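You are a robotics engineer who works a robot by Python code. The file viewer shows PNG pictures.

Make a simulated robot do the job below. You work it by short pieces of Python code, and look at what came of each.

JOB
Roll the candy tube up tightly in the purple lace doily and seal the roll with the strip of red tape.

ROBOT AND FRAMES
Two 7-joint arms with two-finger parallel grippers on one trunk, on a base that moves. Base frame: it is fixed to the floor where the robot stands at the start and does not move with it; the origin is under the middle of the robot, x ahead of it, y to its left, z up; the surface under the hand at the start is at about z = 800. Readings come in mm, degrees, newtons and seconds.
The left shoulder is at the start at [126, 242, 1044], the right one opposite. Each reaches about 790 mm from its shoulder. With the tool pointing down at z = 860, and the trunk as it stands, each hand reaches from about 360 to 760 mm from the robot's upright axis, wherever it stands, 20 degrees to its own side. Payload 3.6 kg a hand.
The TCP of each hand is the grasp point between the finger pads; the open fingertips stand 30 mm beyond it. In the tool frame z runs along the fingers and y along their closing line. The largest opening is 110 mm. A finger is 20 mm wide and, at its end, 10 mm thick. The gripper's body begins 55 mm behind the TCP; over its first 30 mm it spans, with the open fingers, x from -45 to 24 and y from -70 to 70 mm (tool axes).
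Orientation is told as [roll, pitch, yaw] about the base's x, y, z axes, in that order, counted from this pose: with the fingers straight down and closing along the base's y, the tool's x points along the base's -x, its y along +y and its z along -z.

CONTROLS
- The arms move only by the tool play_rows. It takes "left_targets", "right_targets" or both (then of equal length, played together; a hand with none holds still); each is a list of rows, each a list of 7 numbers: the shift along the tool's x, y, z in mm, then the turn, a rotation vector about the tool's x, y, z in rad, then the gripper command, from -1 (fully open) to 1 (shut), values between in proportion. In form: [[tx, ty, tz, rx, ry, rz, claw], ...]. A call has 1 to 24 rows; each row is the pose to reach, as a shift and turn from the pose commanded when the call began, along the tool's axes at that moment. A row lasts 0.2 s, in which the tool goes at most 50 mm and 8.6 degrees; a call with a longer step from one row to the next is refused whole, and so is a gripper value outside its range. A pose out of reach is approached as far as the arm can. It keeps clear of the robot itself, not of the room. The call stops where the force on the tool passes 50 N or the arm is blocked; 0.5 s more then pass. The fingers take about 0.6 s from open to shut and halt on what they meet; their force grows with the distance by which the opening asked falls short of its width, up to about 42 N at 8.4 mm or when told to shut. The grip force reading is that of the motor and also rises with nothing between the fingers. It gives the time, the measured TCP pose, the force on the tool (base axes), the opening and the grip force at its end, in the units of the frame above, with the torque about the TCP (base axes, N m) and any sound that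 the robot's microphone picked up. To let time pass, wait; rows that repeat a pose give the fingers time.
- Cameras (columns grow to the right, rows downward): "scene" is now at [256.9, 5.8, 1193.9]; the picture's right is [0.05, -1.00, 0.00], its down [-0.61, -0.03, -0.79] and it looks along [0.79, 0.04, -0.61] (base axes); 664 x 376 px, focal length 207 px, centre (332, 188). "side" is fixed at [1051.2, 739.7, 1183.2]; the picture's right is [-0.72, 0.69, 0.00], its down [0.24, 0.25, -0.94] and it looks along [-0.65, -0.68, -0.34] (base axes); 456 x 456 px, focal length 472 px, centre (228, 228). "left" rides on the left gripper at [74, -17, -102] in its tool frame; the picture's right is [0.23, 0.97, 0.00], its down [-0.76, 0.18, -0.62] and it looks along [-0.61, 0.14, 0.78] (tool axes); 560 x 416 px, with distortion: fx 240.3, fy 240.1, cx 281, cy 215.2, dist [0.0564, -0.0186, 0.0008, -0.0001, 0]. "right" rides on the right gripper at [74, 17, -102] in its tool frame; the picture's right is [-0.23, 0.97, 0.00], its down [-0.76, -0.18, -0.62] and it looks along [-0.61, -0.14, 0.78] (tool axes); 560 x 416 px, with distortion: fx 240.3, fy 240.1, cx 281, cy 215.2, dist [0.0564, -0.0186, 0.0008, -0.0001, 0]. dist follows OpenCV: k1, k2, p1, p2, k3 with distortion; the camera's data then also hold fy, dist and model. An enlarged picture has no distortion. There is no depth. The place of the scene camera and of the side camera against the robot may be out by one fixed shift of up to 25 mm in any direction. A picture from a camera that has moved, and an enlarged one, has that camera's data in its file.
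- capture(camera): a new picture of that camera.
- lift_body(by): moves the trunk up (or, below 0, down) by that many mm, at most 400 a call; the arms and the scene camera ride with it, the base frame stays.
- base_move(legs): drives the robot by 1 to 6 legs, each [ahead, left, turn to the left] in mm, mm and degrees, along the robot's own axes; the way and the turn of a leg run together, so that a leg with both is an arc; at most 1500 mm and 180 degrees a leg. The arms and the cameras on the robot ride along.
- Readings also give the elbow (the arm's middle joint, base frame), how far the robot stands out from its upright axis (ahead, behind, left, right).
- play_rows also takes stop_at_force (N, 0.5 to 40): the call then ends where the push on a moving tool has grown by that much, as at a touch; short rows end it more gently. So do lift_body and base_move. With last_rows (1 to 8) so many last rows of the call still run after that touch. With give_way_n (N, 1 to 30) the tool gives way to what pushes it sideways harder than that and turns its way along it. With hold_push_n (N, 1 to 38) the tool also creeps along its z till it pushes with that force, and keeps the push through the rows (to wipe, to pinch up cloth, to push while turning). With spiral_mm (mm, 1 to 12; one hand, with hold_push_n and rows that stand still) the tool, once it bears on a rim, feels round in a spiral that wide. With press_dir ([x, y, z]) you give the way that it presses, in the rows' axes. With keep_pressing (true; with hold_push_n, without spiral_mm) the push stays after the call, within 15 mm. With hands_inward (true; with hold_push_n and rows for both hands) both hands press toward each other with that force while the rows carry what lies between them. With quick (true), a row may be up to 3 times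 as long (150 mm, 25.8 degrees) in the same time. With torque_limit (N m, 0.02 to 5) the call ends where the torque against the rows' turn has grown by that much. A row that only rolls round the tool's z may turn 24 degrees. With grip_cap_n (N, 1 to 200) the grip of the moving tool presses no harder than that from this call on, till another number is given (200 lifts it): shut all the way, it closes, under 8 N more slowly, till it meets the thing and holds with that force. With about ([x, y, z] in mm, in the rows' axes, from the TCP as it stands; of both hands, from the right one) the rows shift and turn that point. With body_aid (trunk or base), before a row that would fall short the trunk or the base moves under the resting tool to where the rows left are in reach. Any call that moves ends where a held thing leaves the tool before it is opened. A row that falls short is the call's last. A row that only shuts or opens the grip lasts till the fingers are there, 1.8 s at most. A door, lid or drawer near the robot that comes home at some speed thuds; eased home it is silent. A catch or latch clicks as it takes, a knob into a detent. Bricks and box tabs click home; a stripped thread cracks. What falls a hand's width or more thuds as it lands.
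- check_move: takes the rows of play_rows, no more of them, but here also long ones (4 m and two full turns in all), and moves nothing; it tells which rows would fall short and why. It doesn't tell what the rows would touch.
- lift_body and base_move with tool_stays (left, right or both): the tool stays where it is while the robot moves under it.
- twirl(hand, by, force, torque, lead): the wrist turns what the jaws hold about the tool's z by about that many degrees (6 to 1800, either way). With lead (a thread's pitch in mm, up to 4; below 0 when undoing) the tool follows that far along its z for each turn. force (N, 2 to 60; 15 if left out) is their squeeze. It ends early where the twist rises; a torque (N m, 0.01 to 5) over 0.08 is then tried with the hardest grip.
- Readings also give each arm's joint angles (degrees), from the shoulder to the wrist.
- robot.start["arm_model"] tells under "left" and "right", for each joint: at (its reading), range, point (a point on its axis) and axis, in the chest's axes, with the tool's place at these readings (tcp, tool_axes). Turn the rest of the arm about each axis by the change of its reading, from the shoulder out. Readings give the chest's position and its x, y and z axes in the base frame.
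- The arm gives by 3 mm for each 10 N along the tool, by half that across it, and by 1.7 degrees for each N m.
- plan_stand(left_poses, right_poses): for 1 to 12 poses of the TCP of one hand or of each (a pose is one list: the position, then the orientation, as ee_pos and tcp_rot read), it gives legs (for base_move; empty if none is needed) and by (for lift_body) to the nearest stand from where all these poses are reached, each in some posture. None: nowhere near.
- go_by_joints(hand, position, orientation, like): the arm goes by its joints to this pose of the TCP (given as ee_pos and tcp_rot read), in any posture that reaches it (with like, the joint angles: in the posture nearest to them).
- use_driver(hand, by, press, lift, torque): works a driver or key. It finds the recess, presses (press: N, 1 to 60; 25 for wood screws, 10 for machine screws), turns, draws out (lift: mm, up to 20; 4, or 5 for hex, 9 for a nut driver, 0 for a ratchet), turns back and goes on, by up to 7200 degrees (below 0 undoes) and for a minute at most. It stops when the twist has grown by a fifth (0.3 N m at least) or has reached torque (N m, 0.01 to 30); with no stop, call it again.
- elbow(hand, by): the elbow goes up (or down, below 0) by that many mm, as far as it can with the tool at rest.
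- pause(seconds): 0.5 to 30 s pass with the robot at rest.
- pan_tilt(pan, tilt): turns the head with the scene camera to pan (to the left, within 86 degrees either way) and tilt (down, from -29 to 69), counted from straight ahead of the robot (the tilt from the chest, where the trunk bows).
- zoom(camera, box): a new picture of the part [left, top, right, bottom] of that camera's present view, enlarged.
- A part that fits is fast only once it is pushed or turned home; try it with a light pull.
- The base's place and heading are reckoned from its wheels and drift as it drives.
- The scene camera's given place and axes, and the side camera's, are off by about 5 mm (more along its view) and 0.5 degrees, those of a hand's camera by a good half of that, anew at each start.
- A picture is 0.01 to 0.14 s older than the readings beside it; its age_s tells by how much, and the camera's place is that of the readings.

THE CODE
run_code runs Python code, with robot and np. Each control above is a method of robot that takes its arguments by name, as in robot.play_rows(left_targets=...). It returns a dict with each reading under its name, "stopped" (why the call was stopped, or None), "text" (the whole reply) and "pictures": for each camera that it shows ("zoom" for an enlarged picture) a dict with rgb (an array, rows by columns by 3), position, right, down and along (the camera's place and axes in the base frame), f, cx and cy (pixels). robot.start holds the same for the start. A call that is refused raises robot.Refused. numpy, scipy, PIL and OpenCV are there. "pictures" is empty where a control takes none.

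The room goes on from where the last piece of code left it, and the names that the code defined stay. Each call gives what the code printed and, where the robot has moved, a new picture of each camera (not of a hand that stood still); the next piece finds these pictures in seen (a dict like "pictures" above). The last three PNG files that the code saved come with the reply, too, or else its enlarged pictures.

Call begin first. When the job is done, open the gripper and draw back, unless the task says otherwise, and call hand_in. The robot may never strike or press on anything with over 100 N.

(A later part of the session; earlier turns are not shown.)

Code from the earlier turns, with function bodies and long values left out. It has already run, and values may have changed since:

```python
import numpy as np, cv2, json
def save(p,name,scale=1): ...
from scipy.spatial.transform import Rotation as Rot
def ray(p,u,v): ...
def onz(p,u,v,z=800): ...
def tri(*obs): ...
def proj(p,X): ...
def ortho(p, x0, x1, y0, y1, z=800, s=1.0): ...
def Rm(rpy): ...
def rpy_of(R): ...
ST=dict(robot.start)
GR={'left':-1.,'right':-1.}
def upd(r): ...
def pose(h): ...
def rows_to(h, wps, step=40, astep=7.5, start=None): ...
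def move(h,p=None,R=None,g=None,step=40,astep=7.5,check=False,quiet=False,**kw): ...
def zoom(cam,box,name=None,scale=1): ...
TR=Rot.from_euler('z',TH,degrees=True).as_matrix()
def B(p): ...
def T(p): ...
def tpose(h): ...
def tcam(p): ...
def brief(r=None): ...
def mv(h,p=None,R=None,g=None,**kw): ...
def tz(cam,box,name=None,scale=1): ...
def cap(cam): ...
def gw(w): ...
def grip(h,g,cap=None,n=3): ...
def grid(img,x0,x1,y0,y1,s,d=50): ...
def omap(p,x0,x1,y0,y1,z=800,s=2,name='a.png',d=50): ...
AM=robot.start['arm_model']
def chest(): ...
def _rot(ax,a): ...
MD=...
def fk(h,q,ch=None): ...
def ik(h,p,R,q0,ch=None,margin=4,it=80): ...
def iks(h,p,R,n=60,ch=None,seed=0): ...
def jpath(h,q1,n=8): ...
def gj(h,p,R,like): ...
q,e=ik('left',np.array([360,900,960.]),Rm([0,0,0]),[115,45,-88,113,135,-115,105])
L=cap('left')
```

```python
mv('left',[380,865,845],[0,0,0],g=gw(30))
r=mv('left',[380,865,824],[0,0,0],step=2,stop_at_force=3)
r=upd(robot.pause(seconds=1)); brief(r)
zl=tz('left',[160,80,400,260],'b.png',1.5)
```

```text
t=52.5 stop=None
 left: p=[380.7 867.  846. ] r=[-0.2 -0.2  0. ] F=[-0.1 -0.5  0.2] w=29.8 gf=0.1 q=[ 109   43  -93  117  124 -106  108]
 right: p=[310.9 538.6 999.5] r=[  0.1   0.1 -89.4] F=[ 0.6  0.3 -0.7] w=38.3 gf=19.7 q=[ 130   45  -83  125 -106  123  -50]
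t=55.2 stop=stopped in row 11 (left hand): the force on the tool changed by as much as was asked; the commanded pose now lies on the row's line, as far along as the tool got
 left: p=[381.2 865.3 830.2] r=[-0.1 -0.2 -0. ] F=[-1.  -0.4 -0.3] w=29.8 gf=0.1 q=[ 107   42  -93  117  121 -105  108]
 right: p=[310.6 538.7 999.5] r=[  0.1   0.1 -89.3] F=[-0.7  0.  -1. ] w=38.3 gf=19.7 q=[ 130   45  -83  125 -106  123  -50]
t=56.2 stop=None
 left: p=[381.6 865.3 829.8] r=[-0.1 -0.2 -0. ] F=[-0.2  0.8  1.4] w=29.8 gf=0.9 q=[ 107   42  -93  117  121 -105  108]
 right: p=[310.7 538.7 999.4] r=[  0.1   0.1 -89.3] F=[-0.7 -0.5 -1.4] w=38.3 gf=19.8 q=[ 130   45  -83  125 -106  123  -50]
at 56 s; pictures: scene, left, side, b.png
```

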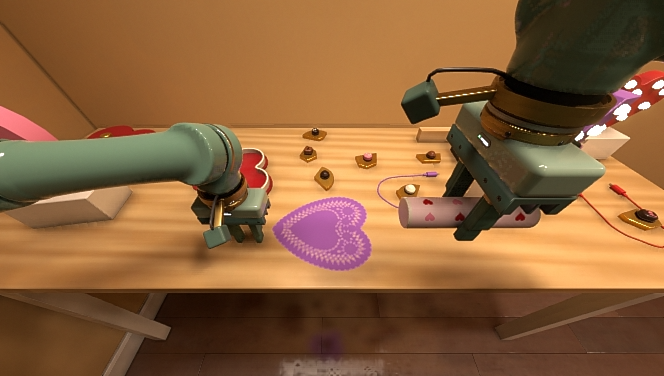

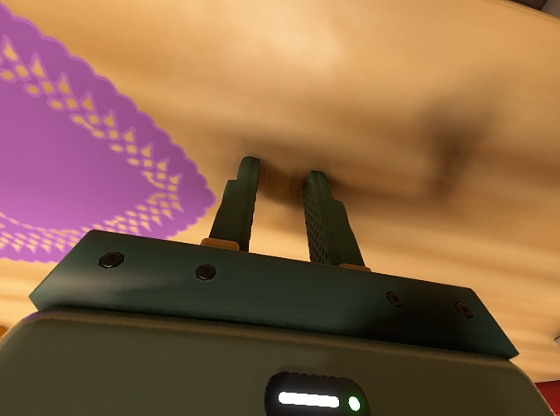

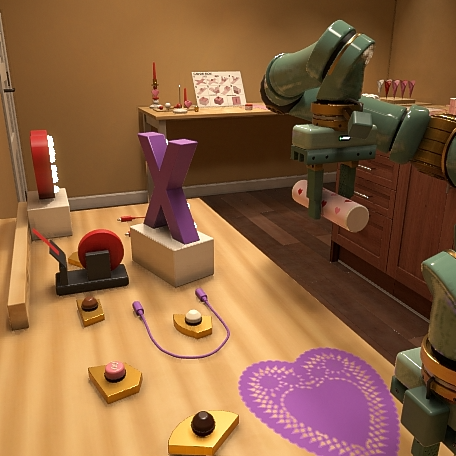

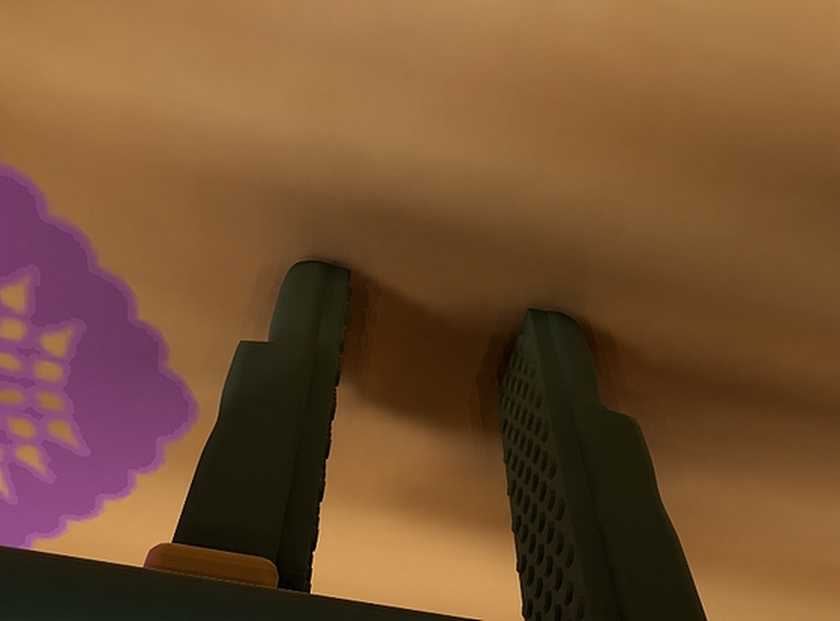

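```python
mv('left',[381,865,845],[0,0,0],g=gw(50),quiet=True)
mv('left',[409,803,840],[0,0,0],quiet=True)
r=mv('left',[409,803,826],[0,0,0],step=2,stop_at_force=3)
rows=[[0,0,0,0,0,0,gw(w)] for w in (50,50,50,46,42,38,34,30,30,30)]
r=upd(robot.play_rows(left_targets=rows,hold_push_n=3)); GR['left']=gw(30); brief(r)
zl=tz('left',[160,80,400,260],'b.png',1.5)
zs=tz('scene',[250,180,380,280],'a.png',1.5)
zs=tz('side',[320,350,456,456],'c.png',1.5)
```

```text
t=59.8 stop=stopped in row 7 (left hand): the force on the tool changed by as much as was asked; the commanded pose now lies on the row's line, as far along as the tool got
 left: p=[408.9 802.  831.6] r=[-0.1 -0.1 -0.1] F=[ 0.1 -0.3  0.4] w=49.7 gf=0.0 q=[ 108   30  -94  106  122 -104  109]
 right: p=[310.7 538.7 999.5] r=[  0.1   0.1 -89.3] F=[-0.8 -0.5 -0.9] w=38.3 gf=19.8 q=[ 130   45  -83  125 -106  123  -50]
t=63.0 stop=None
 left: p=[408.8 802.1 831.2] r=[-0.4  0.3  0.2] F=[0.4 0.3 2.8] w=30.1 gf=0.1 q=[ 108   30  -94  106  122 -104  108]
 right: p=[310.7 538.7 999.3] r=[  0.1   0.1 -89.3] F=[-0.5  1.3 -1.2] w=38.3 gf=19.4 q=[ 130   45  -83  125 -106  123  -50]
at 63 s; pictures: scene, left, side, b.png, a.png, c.png
```

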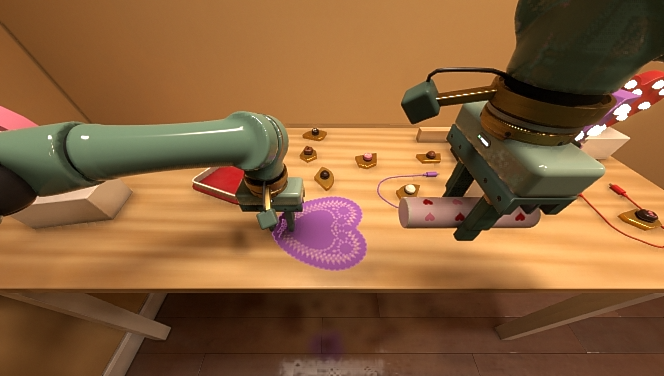

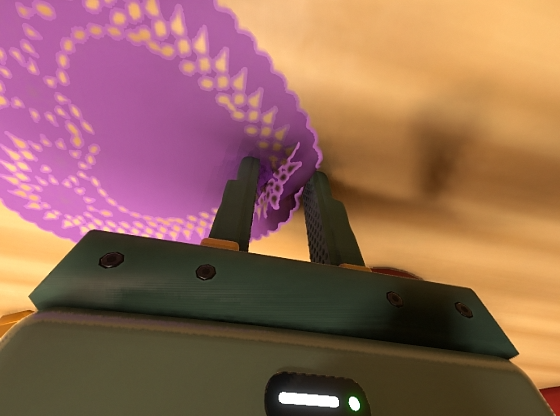

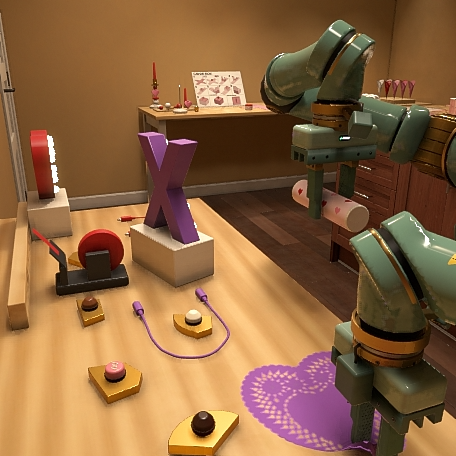

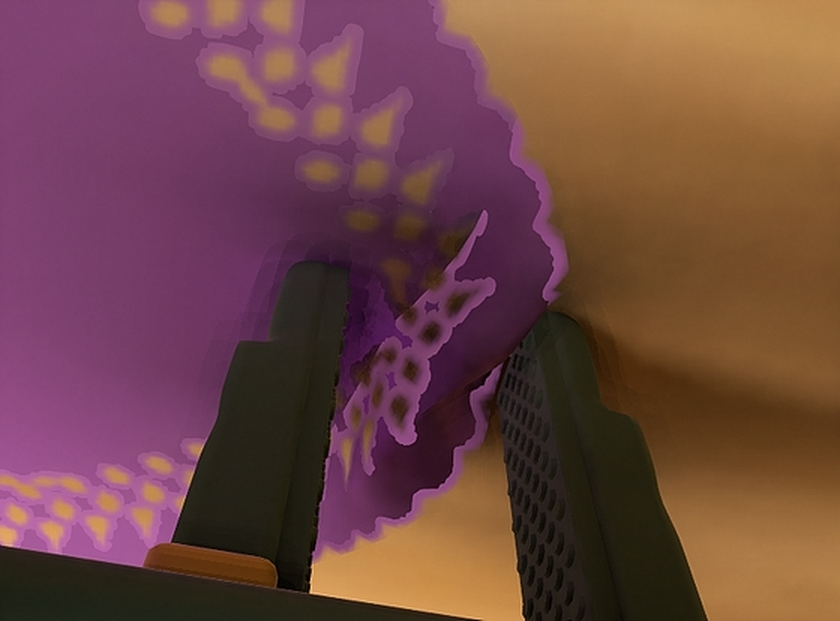

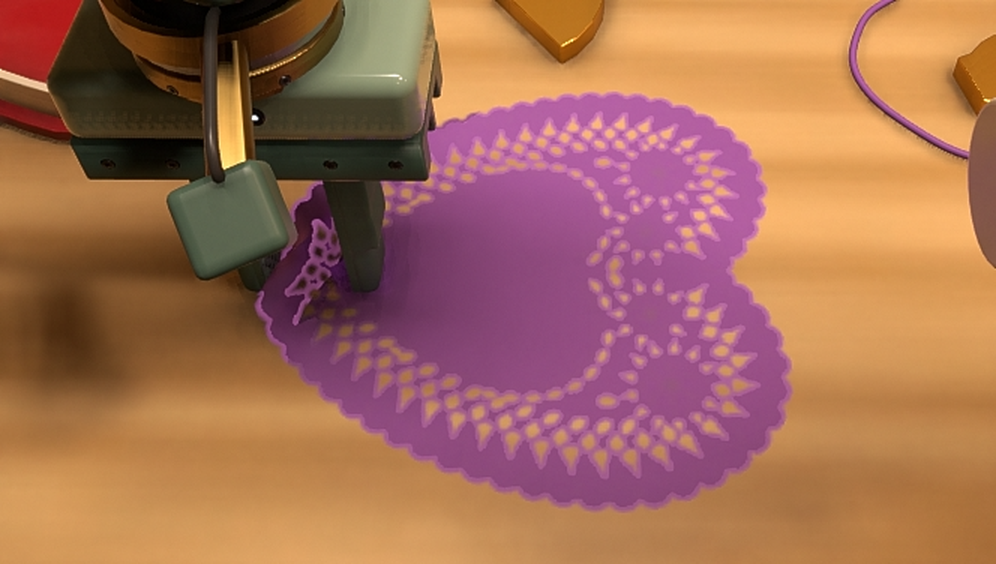

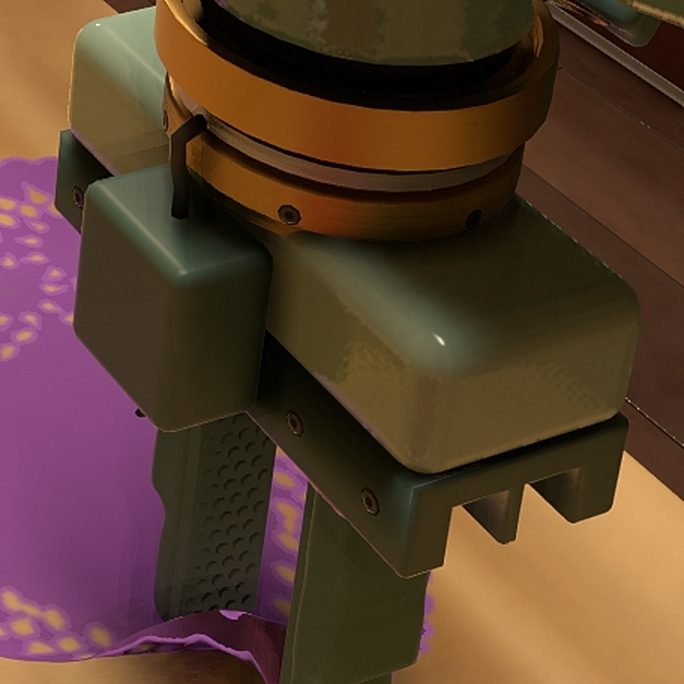

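```python
mv('left',[409,802,875],[0,0,0],step=10)
r=upd(robot.pause(seconds=1))
zl=tz('left',[160,40,400,220],'b.png',1.5)
zs=tz('scene',[250,180,380,280],'a.png',1.5)
zs=tz('side',[320,350,456,456],'c.png',1.5)
```

```text
t=64.4 stop=None
 left: p=[408.  801.9 875. ] r=[ 0.1 -0.2  0.1] F=[ 0.5 -0.3  0.4] w=30.1 gf=0.0 q=[ 114   30  -93  106  130 -107  110]
 right: p=[310.8 538.7 999.4] r=[  0.1   0.1 -89.3] F=[-0.2  0.3 -3.1] w=38.3 gf=19.7 q=[ 130   45  -83  125 -106  123  -50]
at 65 s; pictures: scene, left, side, b.png, a.png, c.png
```

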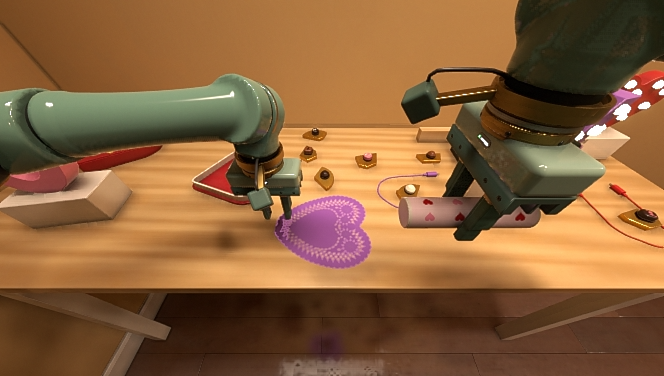

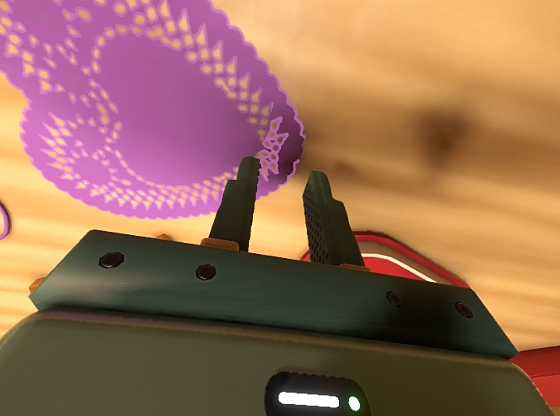

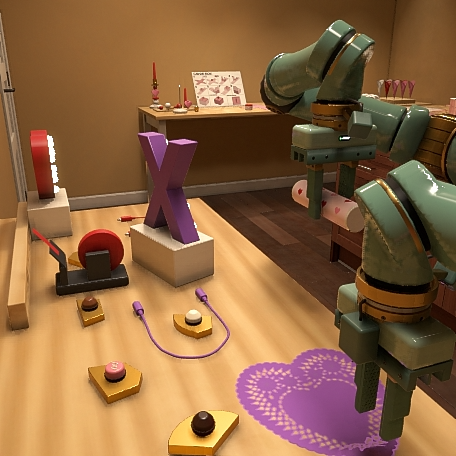

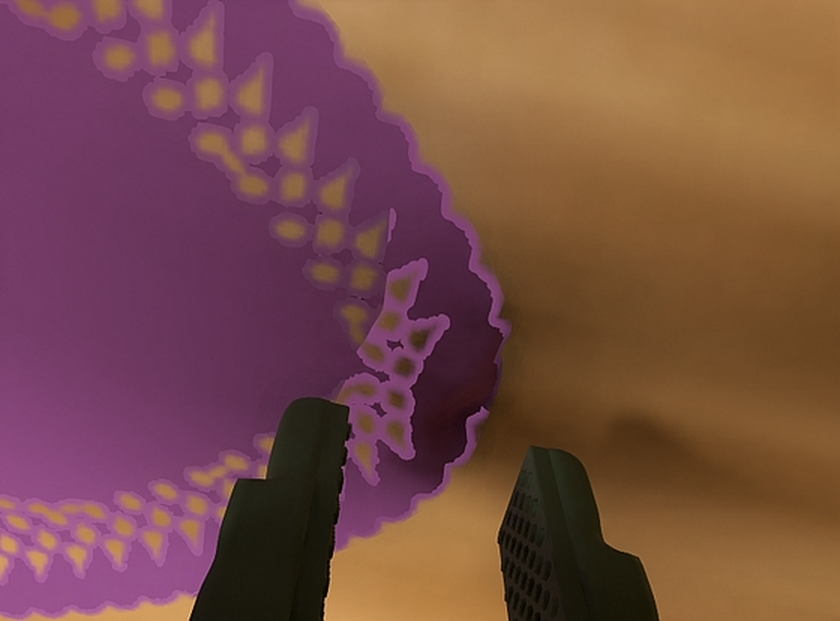

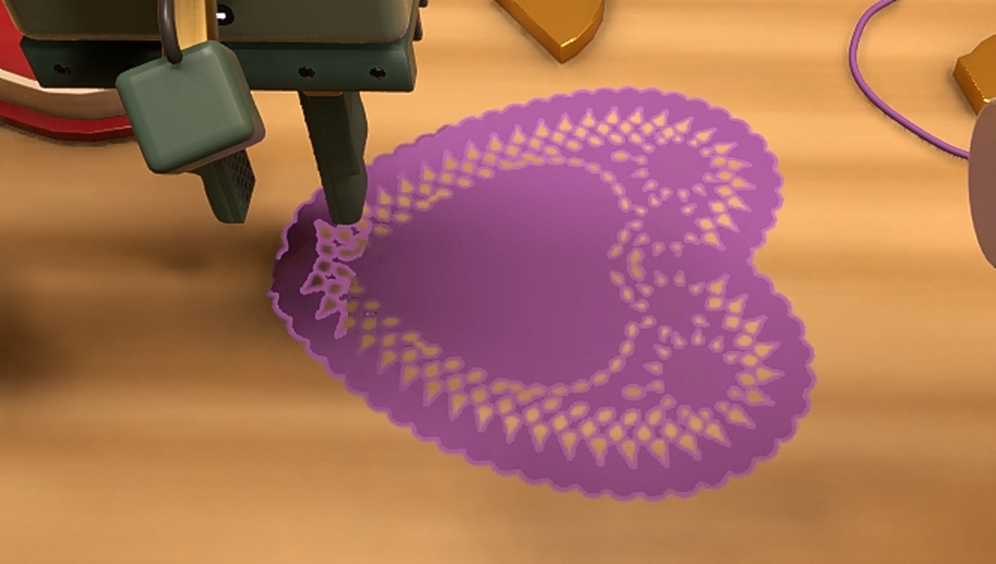

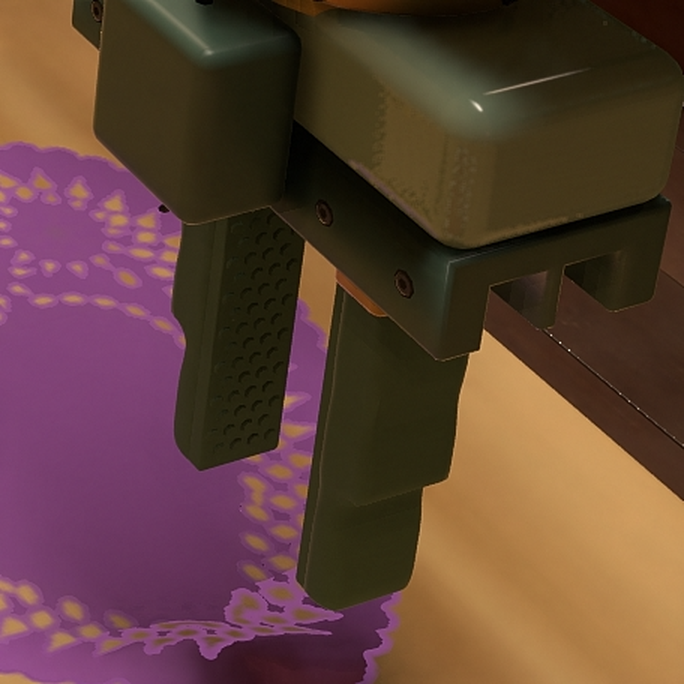

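```python
mv('left',[440,900,920],[0,0,0],g=gw(60),step=30)
r=upd(robot.pause(seconds=3))
zs1=tz('scene',[255,195,335,260],'a.png',1.5)
zs2=tz('side',[320,370,410,456],'c.png',1.5)
L=cap('left'); print(proj(L,[409,800,805]))
u,v=proj(L,[409,800,805])[0]
zl=tz('left',[max(0,u-70),max(0,v-55),max(0,u-70)+140,max(0,v-55)+110],'b.png',1.5)
```

```text
t=66.9 stop=None
 left: p=[439.  901.6 918.9] r=[ 0.1  0.  -0. ] F=[-0.1  1.   0. ] w=59.8 gf=0.1 q=[ 119   43  -92  103  137 -114   98]
 right: p=[310.8 538.7 999.4] r=[  0.1   0.1 -89.3] F=[ 0.5 -0.8 -1. ] w=38.3 gf=19.5 q=[ 130   45  -83  125 -106  123  -50]
[[155.3  53.9]]
at 70 s; pictures: scene, left, side, a.png, c.png, b.png
```

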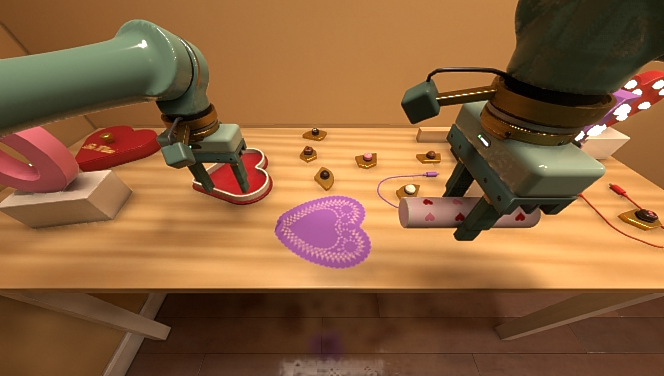

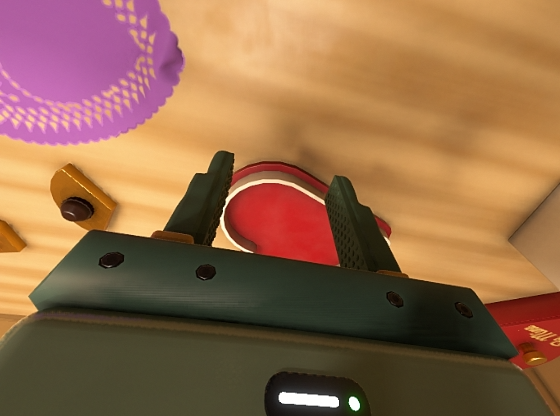

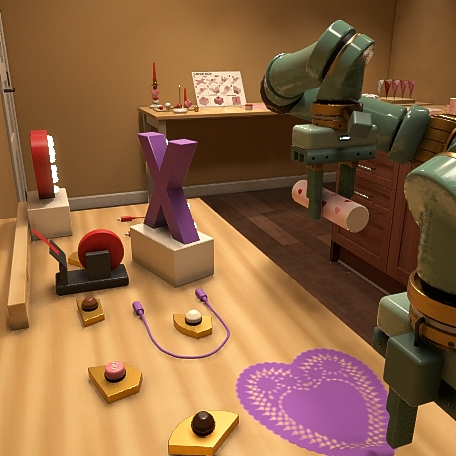

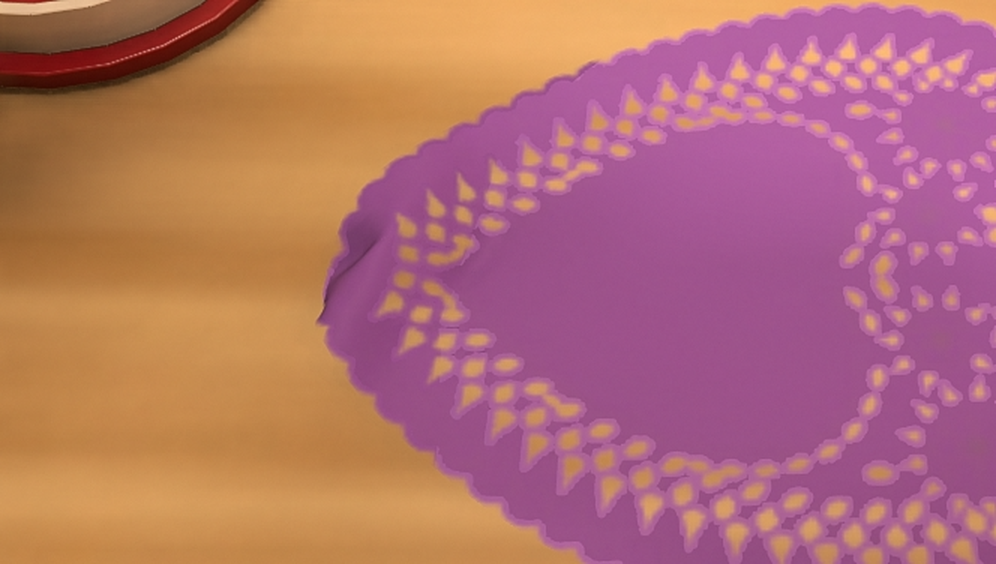

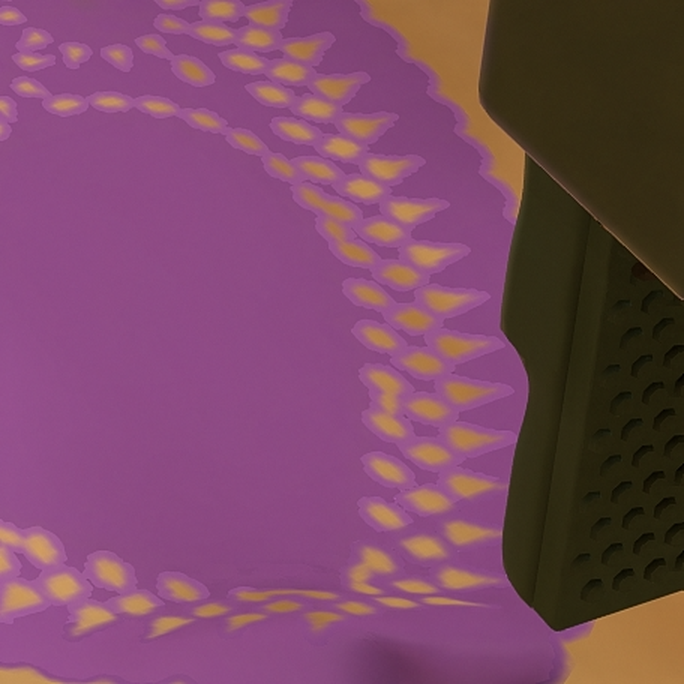

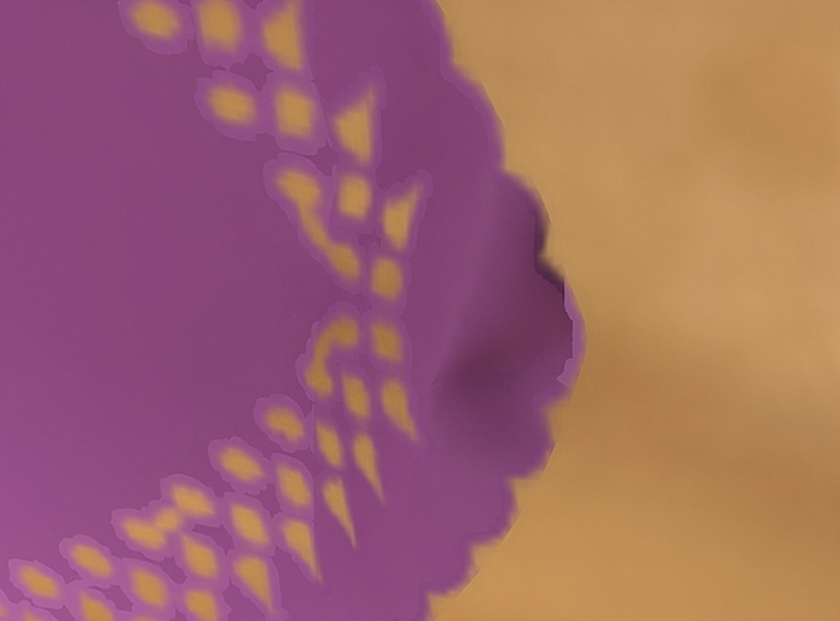

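```python
SOFF=np.array([5.,-9,0])
def scz(box,name=None,scale=1):
    p=tz('scene',box,name,scale); p['position']=p['position']+SOFF; return p
mv('left',[400,960,960],[0,0,0],step=30,quiet=True)
zz=scz([250,170,400,280]); omap(zz,290,540,580,860,801,3,'a.png')
q,e=ik('right',np.array([400,700,900.]),Rm([0,0,0]),ST['right_joint angles']); print(q,e)
mv('right',[400,700,920],[0,0,0],check=True)
```

```text
[ 121.2   13.1  -97.1   96.2 -109.   102.2 -129.8] 0.0007768487050340993
every row is in reach
at 71 s; pictures: scene, left, side, a.png
```

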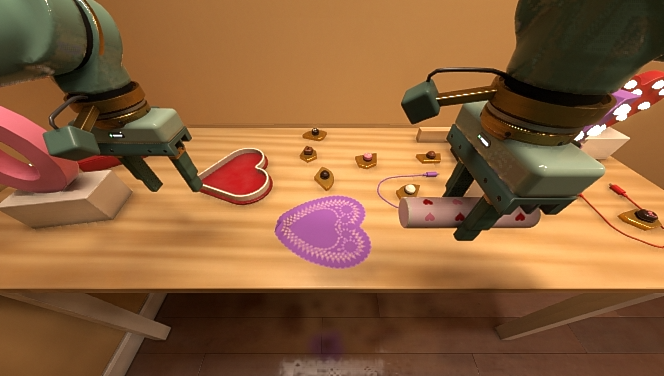

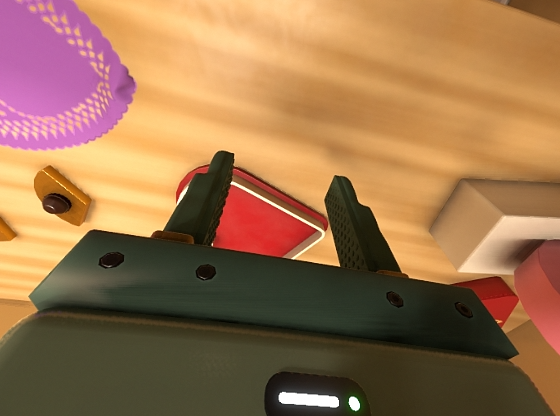

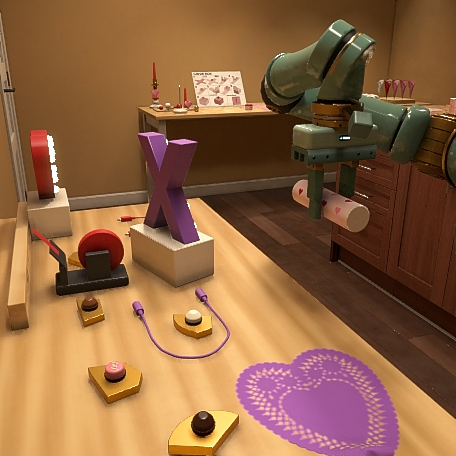

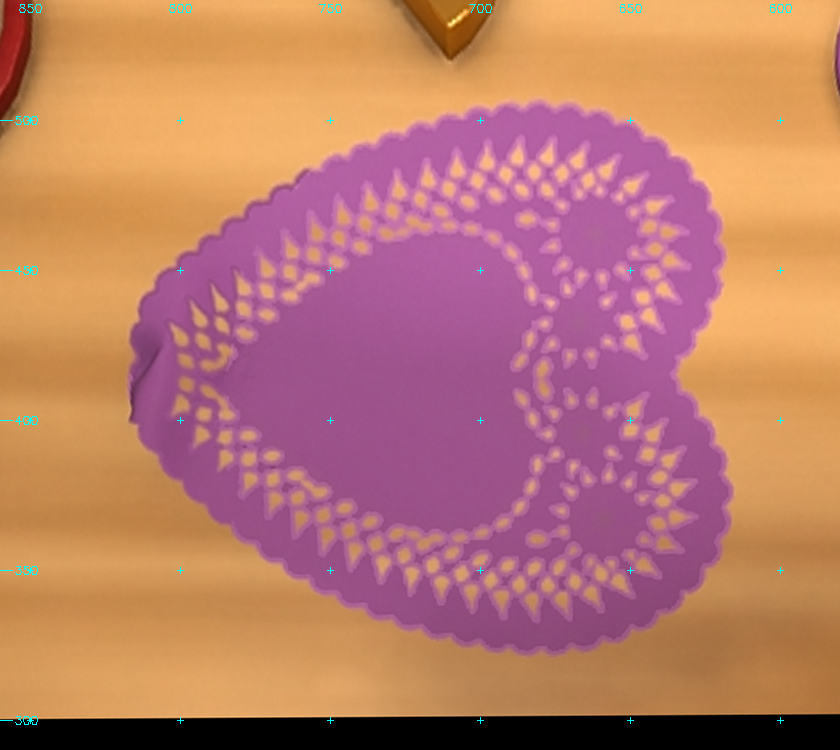

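```python
mv('right',[404,718,900],[0,0,1.5],step=25,astep=6)
mv('right',[404,718,850],[0,0,1.5],step=15)
RC=cap('right'); omap(RC,290,540,580,860,801,3,'a.png')
```

```text
t=75.2 stop=None
 left: p=[402.1 959.7 962.6] r=[ 0.1  0.  -0. ] F=[ 0.  -0.1  0.2] w=59.8 gf=0.1 q=[ 127   54  -93  110  146 -121   98]
 right: p=[402.4 716.7 900.1] r=[0.2 0.4 1.6] F=[ 0.7 -0.2 -1.2] w=38.3 gf=19.6 q=[ 122   10  -97   93 -108  102 -132]
t=76.5 stop=None
 left: p=[402.2 959.6 962.6] r=[ 0.1  0.  -0. ] F=[-0.5  0.2  0.8] w=59.8 gf=0.1 q=[ 127   54  -93  110  146 -121   98]
 right: p=[407.7 718.5 850. ] r=[-0.3 -0.1  1.6] F=[-0.6  0.3 -0.9] w=38.3 gf=20.1 q=[ 117    9 -100   93 -111   97 -129]
at 76 s; pictures: scene, right, side, a.png
```

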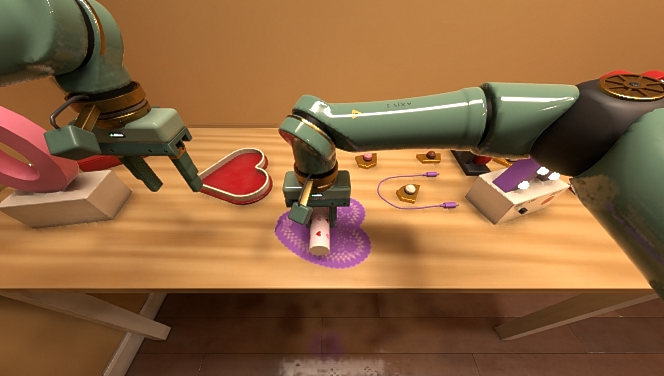

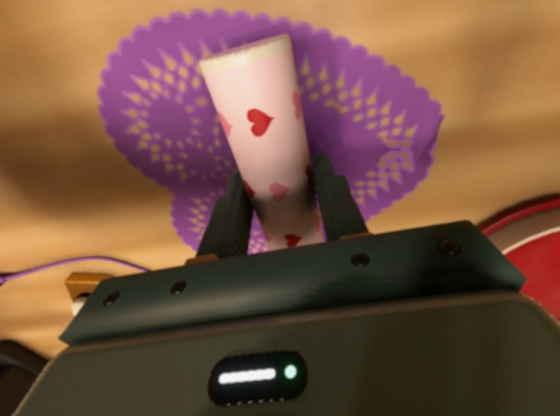

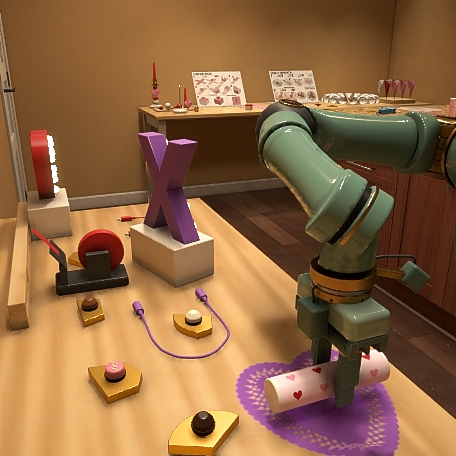

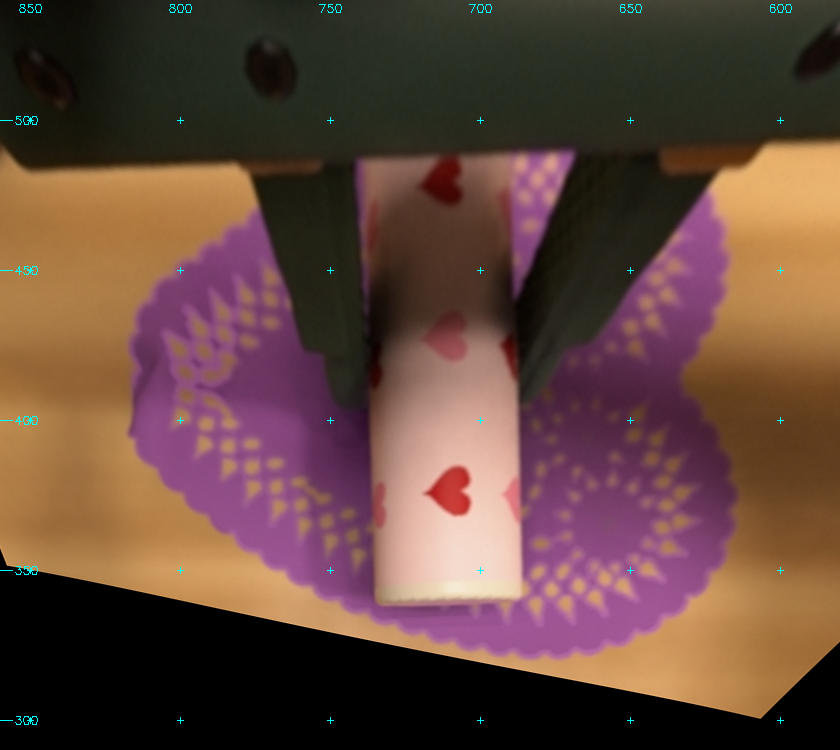

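```python
r=mv('right',[404.5,718,832],[0,0,1.5],step=3,stop_at_force=3)
r=upd(robot.pause(seconds=1)); brief(r)
for w in (42,48): grip('right',gw(w),n=2)
p,R=tpose('right')
mv('right',p+[0,0,60],None,step=15)
zc=tz('side',[255,55,331,131],'b.png',1.5)
zz=scz([250,170,400,280],'a.png')
```

```text
t=78.3 stop=None
 left: p=[402.1 959.6 962.7] r=[ 0.1  0.  -0. ] F=[-0.  -0.2  0.1] w=59.8 gf=0.1 q=[ 127   54  -93  110  146 -121   98]
 right: p=[402.1 718.4 831.9] r=[0.2 0.  1.7] F=[0.5 0.  2.2] w=38.3 gf=19.2 q=[ 115    9 -101   94 -112   95 -127]
t=79.3 stop=None
 left: p=[402.1 959.6 962.6] r=[ 0.1  0.  -0. ] F=[-0.5  0.4 -0.3] w=59.8 gf=0.0 q=[ 127   54  -93  110  146 -121   98]
 right: p=[402.1 718.1 831.9] r=[0.2 0.  1.7] F=[ 1.7 -0.   1. ] w=38.3 gf=19.6 q=[ 115   10 -101   94 -112   95 -127]
t=80.3 stop=None
 left: p=[402.1 959.6 962.6] r=[ 0.1  0.  -0. ] F=[ 0.2  0.4 -0.8] w=59.8 gf=0.1 q=[ 127   54  -93  110  146 -121   98]
 right: p=[402.5 718.4 831.6] r=[ 0.1 -0.1  1.7] F=[-0.6  0.2  0.5] w=42.2 gf=0.1 q=[ 115    9 -101   94 -112   95 -127]
t=81.1 stop=None
 left: p=[402.1 959.6 962.6] r=[ 0.1  0.  -0. ] F=[0.1 0.  0.2] w=59.8 gf=0.0 q=[ 127   54  -93  110  146 -121   98]
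 right: p=[402.3 718.6 832.4] r=[0.1 0.  1.7] F=[-0.2  0.  -0.2] w=48.5 gf=0.1 q=[ 114    9 -101   94 -112   95 -127]
t=82.3 stop=None
 left: p=[402.1 959.6 962.6] r=[ 0.1  0.  -0. ] F=[0.3 0.1 0.3] w=59.8 gf=0.1 q=[ 127   54  -93  110  146 -121   98]
 right: p=[402.  717.8 892.1] r=[0.1 0.  1.7] F=[-0.2  0.8 -0.8] w=48.5 gf=0.1 q=[ 121   10  -97   93 -109  101 -131]
at 82 s; pictures: scene, right, side, b.png, a.png
```

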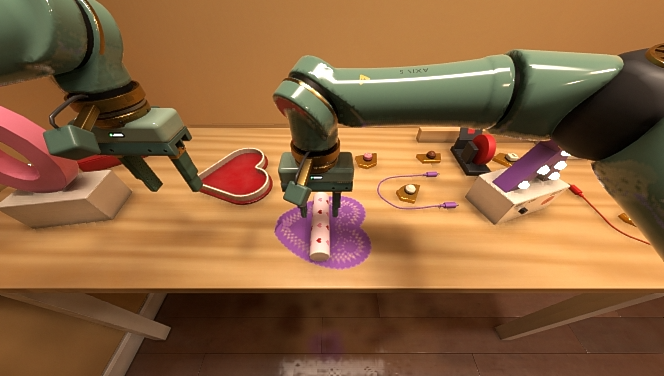

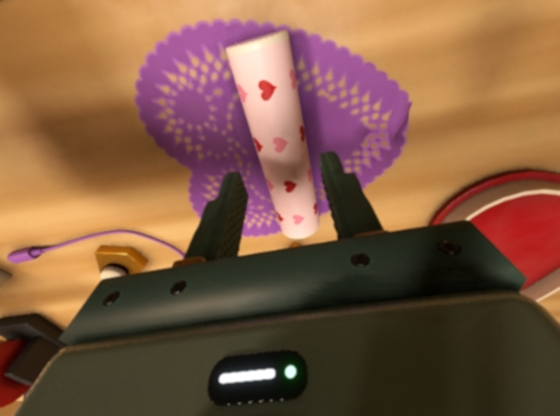

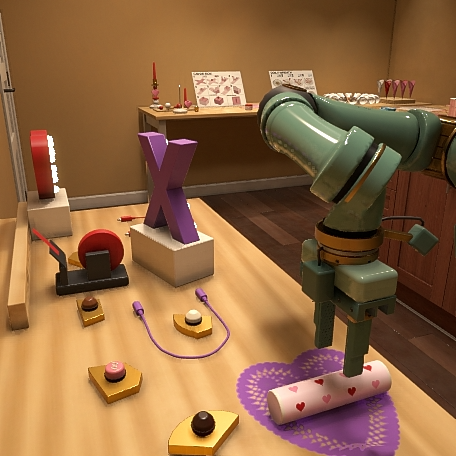

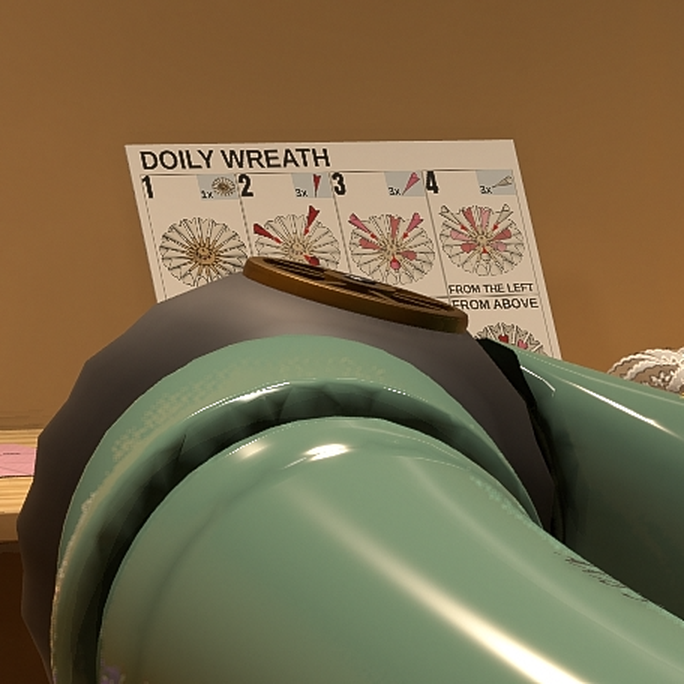

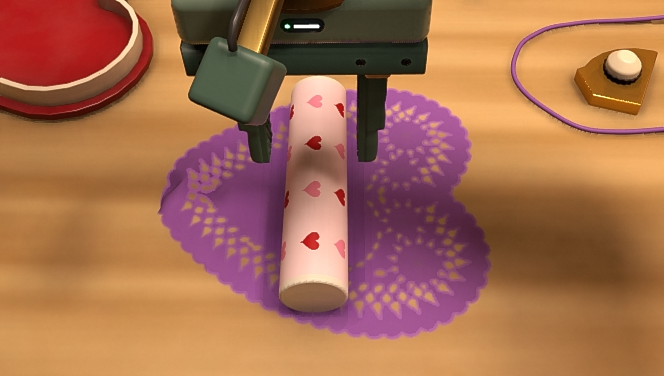

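```python
def fine(h,p,R,tol=0.8,n=3,**kw):
    for i in range(n):
        r=mv(h,p,R,quiet=True,**kw)
        if r['stopped']: break
        if np.linalg.norm(tpose(h)[0]-np.array(p))<tol: break
    brief1(h); return r
def brief1(h,r=None):
    r=r or ST
    print(f"t={r.get('time_s')} stop={r.get('stopped')}\n {h}: p={T(r[h+'_ee_pos'])} r={rpy_of(TR.T@Rm(r[h+'_tcp_rot']))} F={T(r[h+'_force'])} w={r[h+'_grip_width']} gf={r[h+'_grip_force']} q={np.round(r[h+'_joint angles']).astype(int)}")
mv('right',[415,643,885],[0,0,1.5],g=gw(36),step=25,quiet=True)
fine('right',[415,643,842],[0,0,1.5],step=20)
RC=cap('right'); omap(RC,340,500,580,740,801,5,'a.png',d=20)
```

```text
t=86.3 stop=None
 right: p=[413.  643.3 842.4] r=[0.  0.  1.6] F=[0.  0.8 0.4] w=36.0 gf=0.0 q=[ 117   22 -102  102 -112   96 -132]
at 86 s; pictures: scene, right, side, a.png
```

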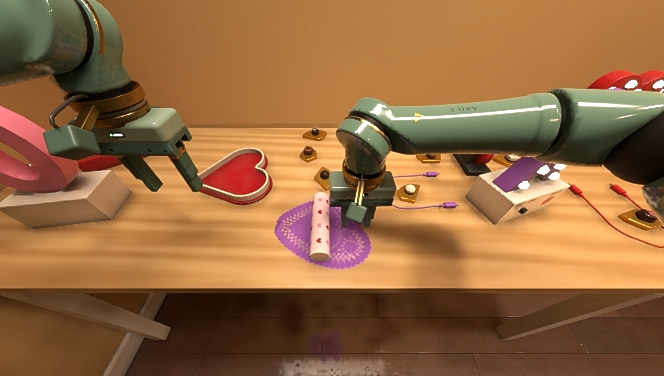

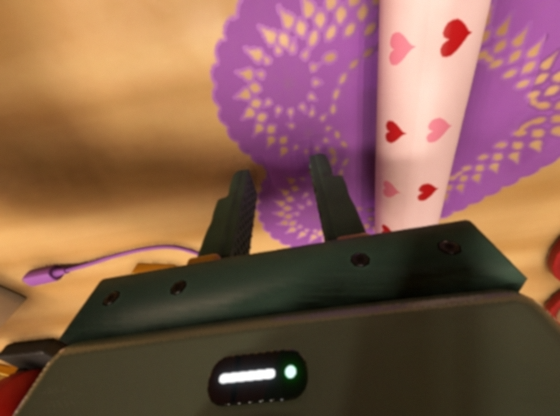

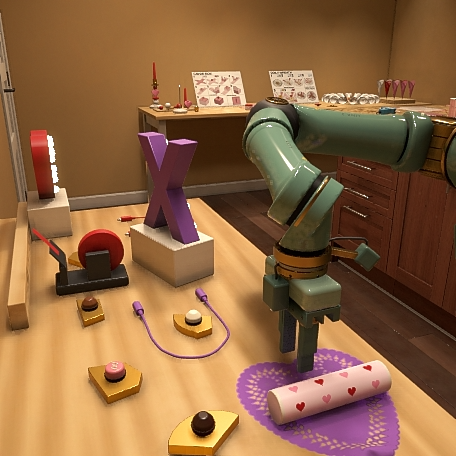

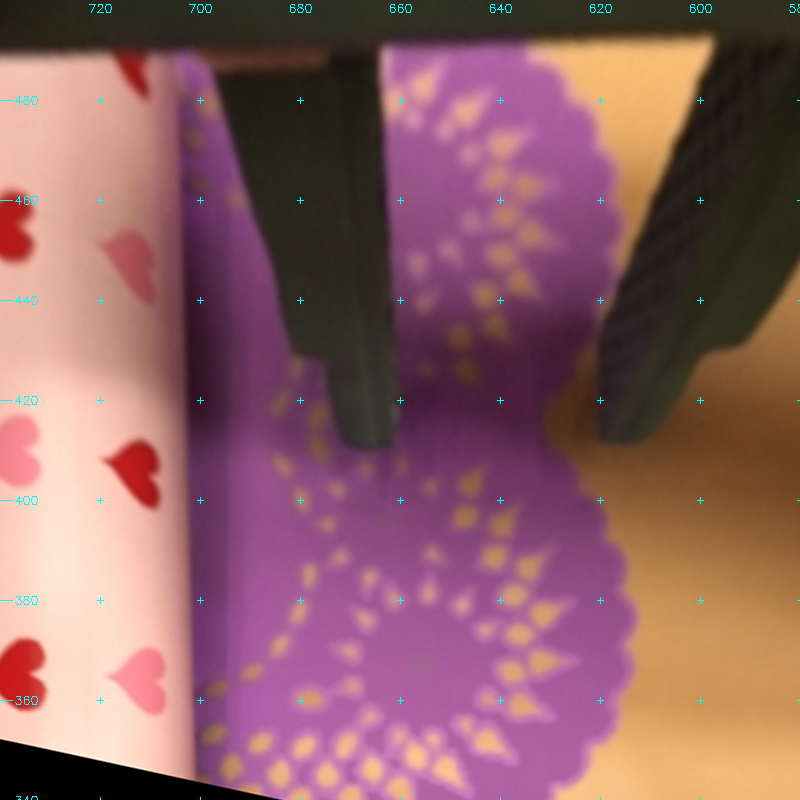

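```python
mv('right',[416,640.5,836],[2,0,1.5],quiet=True)
r=mv('right',[416,640.5,827],[2,0,1.5],step=2,stop_at_force=2.5,quiet=True); brief1('right')
ws=(36,36,32,28,24,20,20,20)
rows=[[0,(36-w)/2,0,0,0,0,gw(w)] for w in ws]
r=upd(robot.play_rows(right_targets=rows,hold_push_n=2.5)); GR['right']=gw(20); brief1('right')
zl=tz('right',[170,60,410,240],'b.png',1.5)
zs=scz([300,190,400,275],'a.png',1.3)
zs=tz('side',[230,320,350,440],'c.png',1.5)
```

```text
t=88.4 stop=stopped in row 5 (right hand): the force on the tool changed by as much as was asked; the commanded pose now lies on the row's line, as far along as the tool got
 right: p=[416.4 639.4 831.8] r=[ 2.  -0.1  1.5] F=[-1.  -0.4 -0.5] w=36.0 gf=0.0 q=[ 115   24 -102  102 -113   93 -132]
t=90.2 stop=None
 right: p=[415.3 649.8 829.6] r=[2.  0.  1.4] F=[-0.9 -0.7  1.7] w=20.0 gf=0.4 q=[ 115   22 -102  101 -113   93 -131]
at 90 s; pictures: scene, right, side, b.png, a.png, c.png
```

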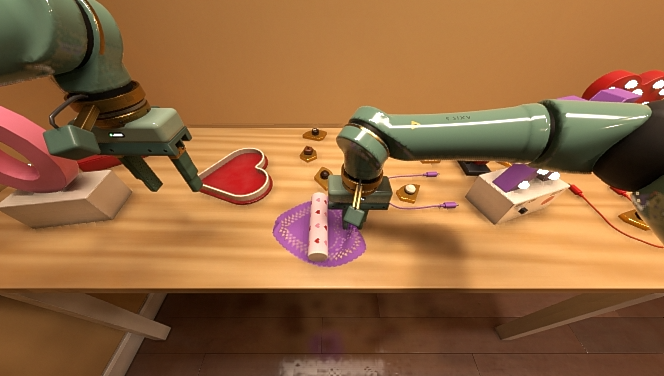

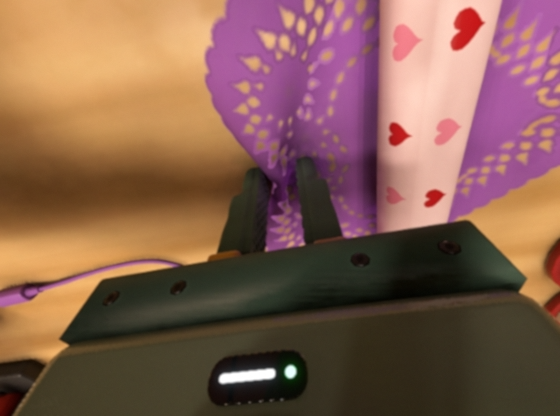

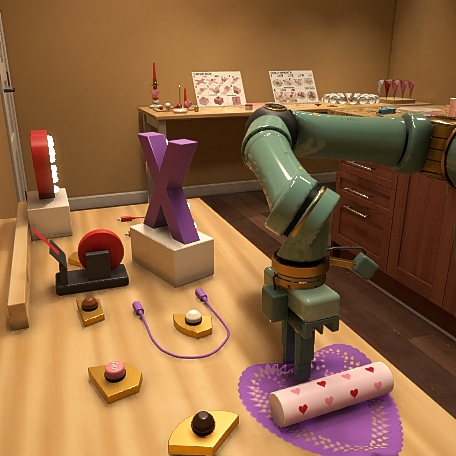

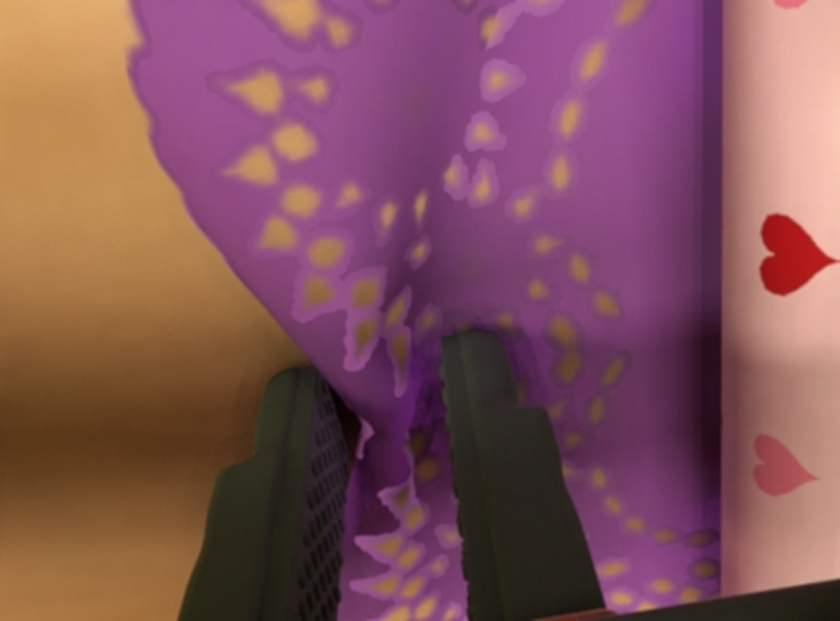

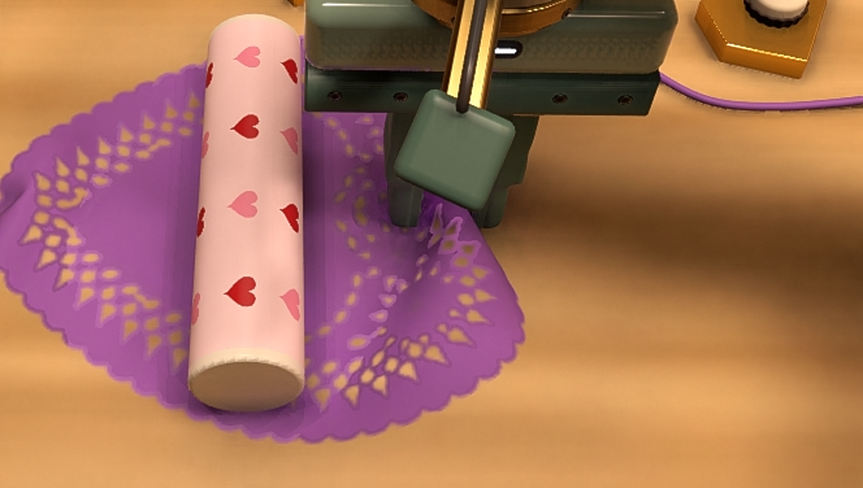

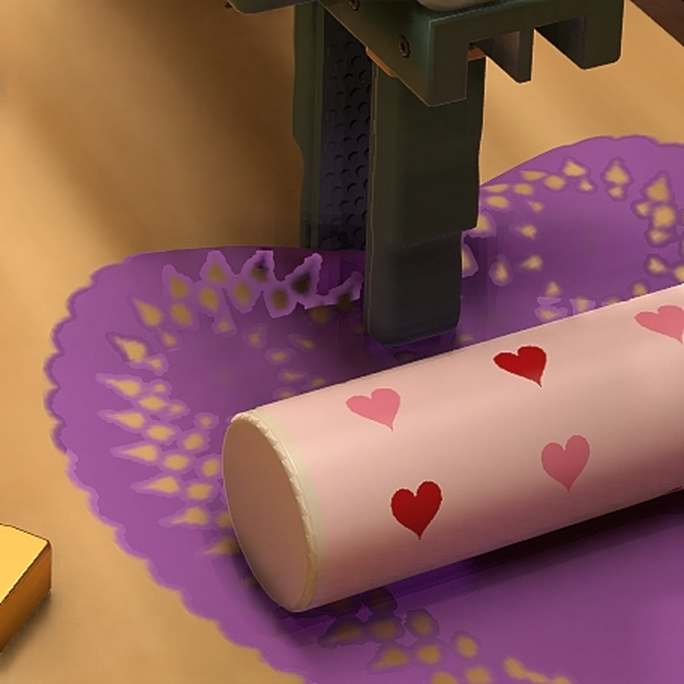

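```python
ws=(16,12,8,4,0,0,0,0)
rows=[[0,(20-w)/2*0.7,0,0,0,0,gw(w)] for w in ws]
r=upd(robot.play_rows(right_targets=rows,grip_cap_n=12)); GR['right']=1.; brief1('right')
p,R=tpose('right')
mv('right',p+[0,12,35],[0,0,1.5],step=6,quiet=True); brief1('right')
zl=tz('right',[170,60,410,240],'b.png',1.5)
zs=scz([280,175,400,275],'a.png',1.3)
zs=tz('side',[230,300,380,450],'c.png',1.5)
```

```text
t=91.8 stop=None
 right: p=[415.  655.2 830.8] r=[2.2 0.  1.4] F=[-0.8  2.5  4.5] w=2.8 gf=8.9 q=[ 114   21 -101  100 -112   93 -131]
t=93.5 stop=None
 right: p=[417.1 668.9 866.1] r=[-0.2  0.1  1.3] F=[0.2 0.4 1.2] w=1.5 gf=13.6 q=[ 119   18 -101   98 -110   98 -133]
at 94 s; pictures: scene, right, side, b.png, a.png, c.png
```

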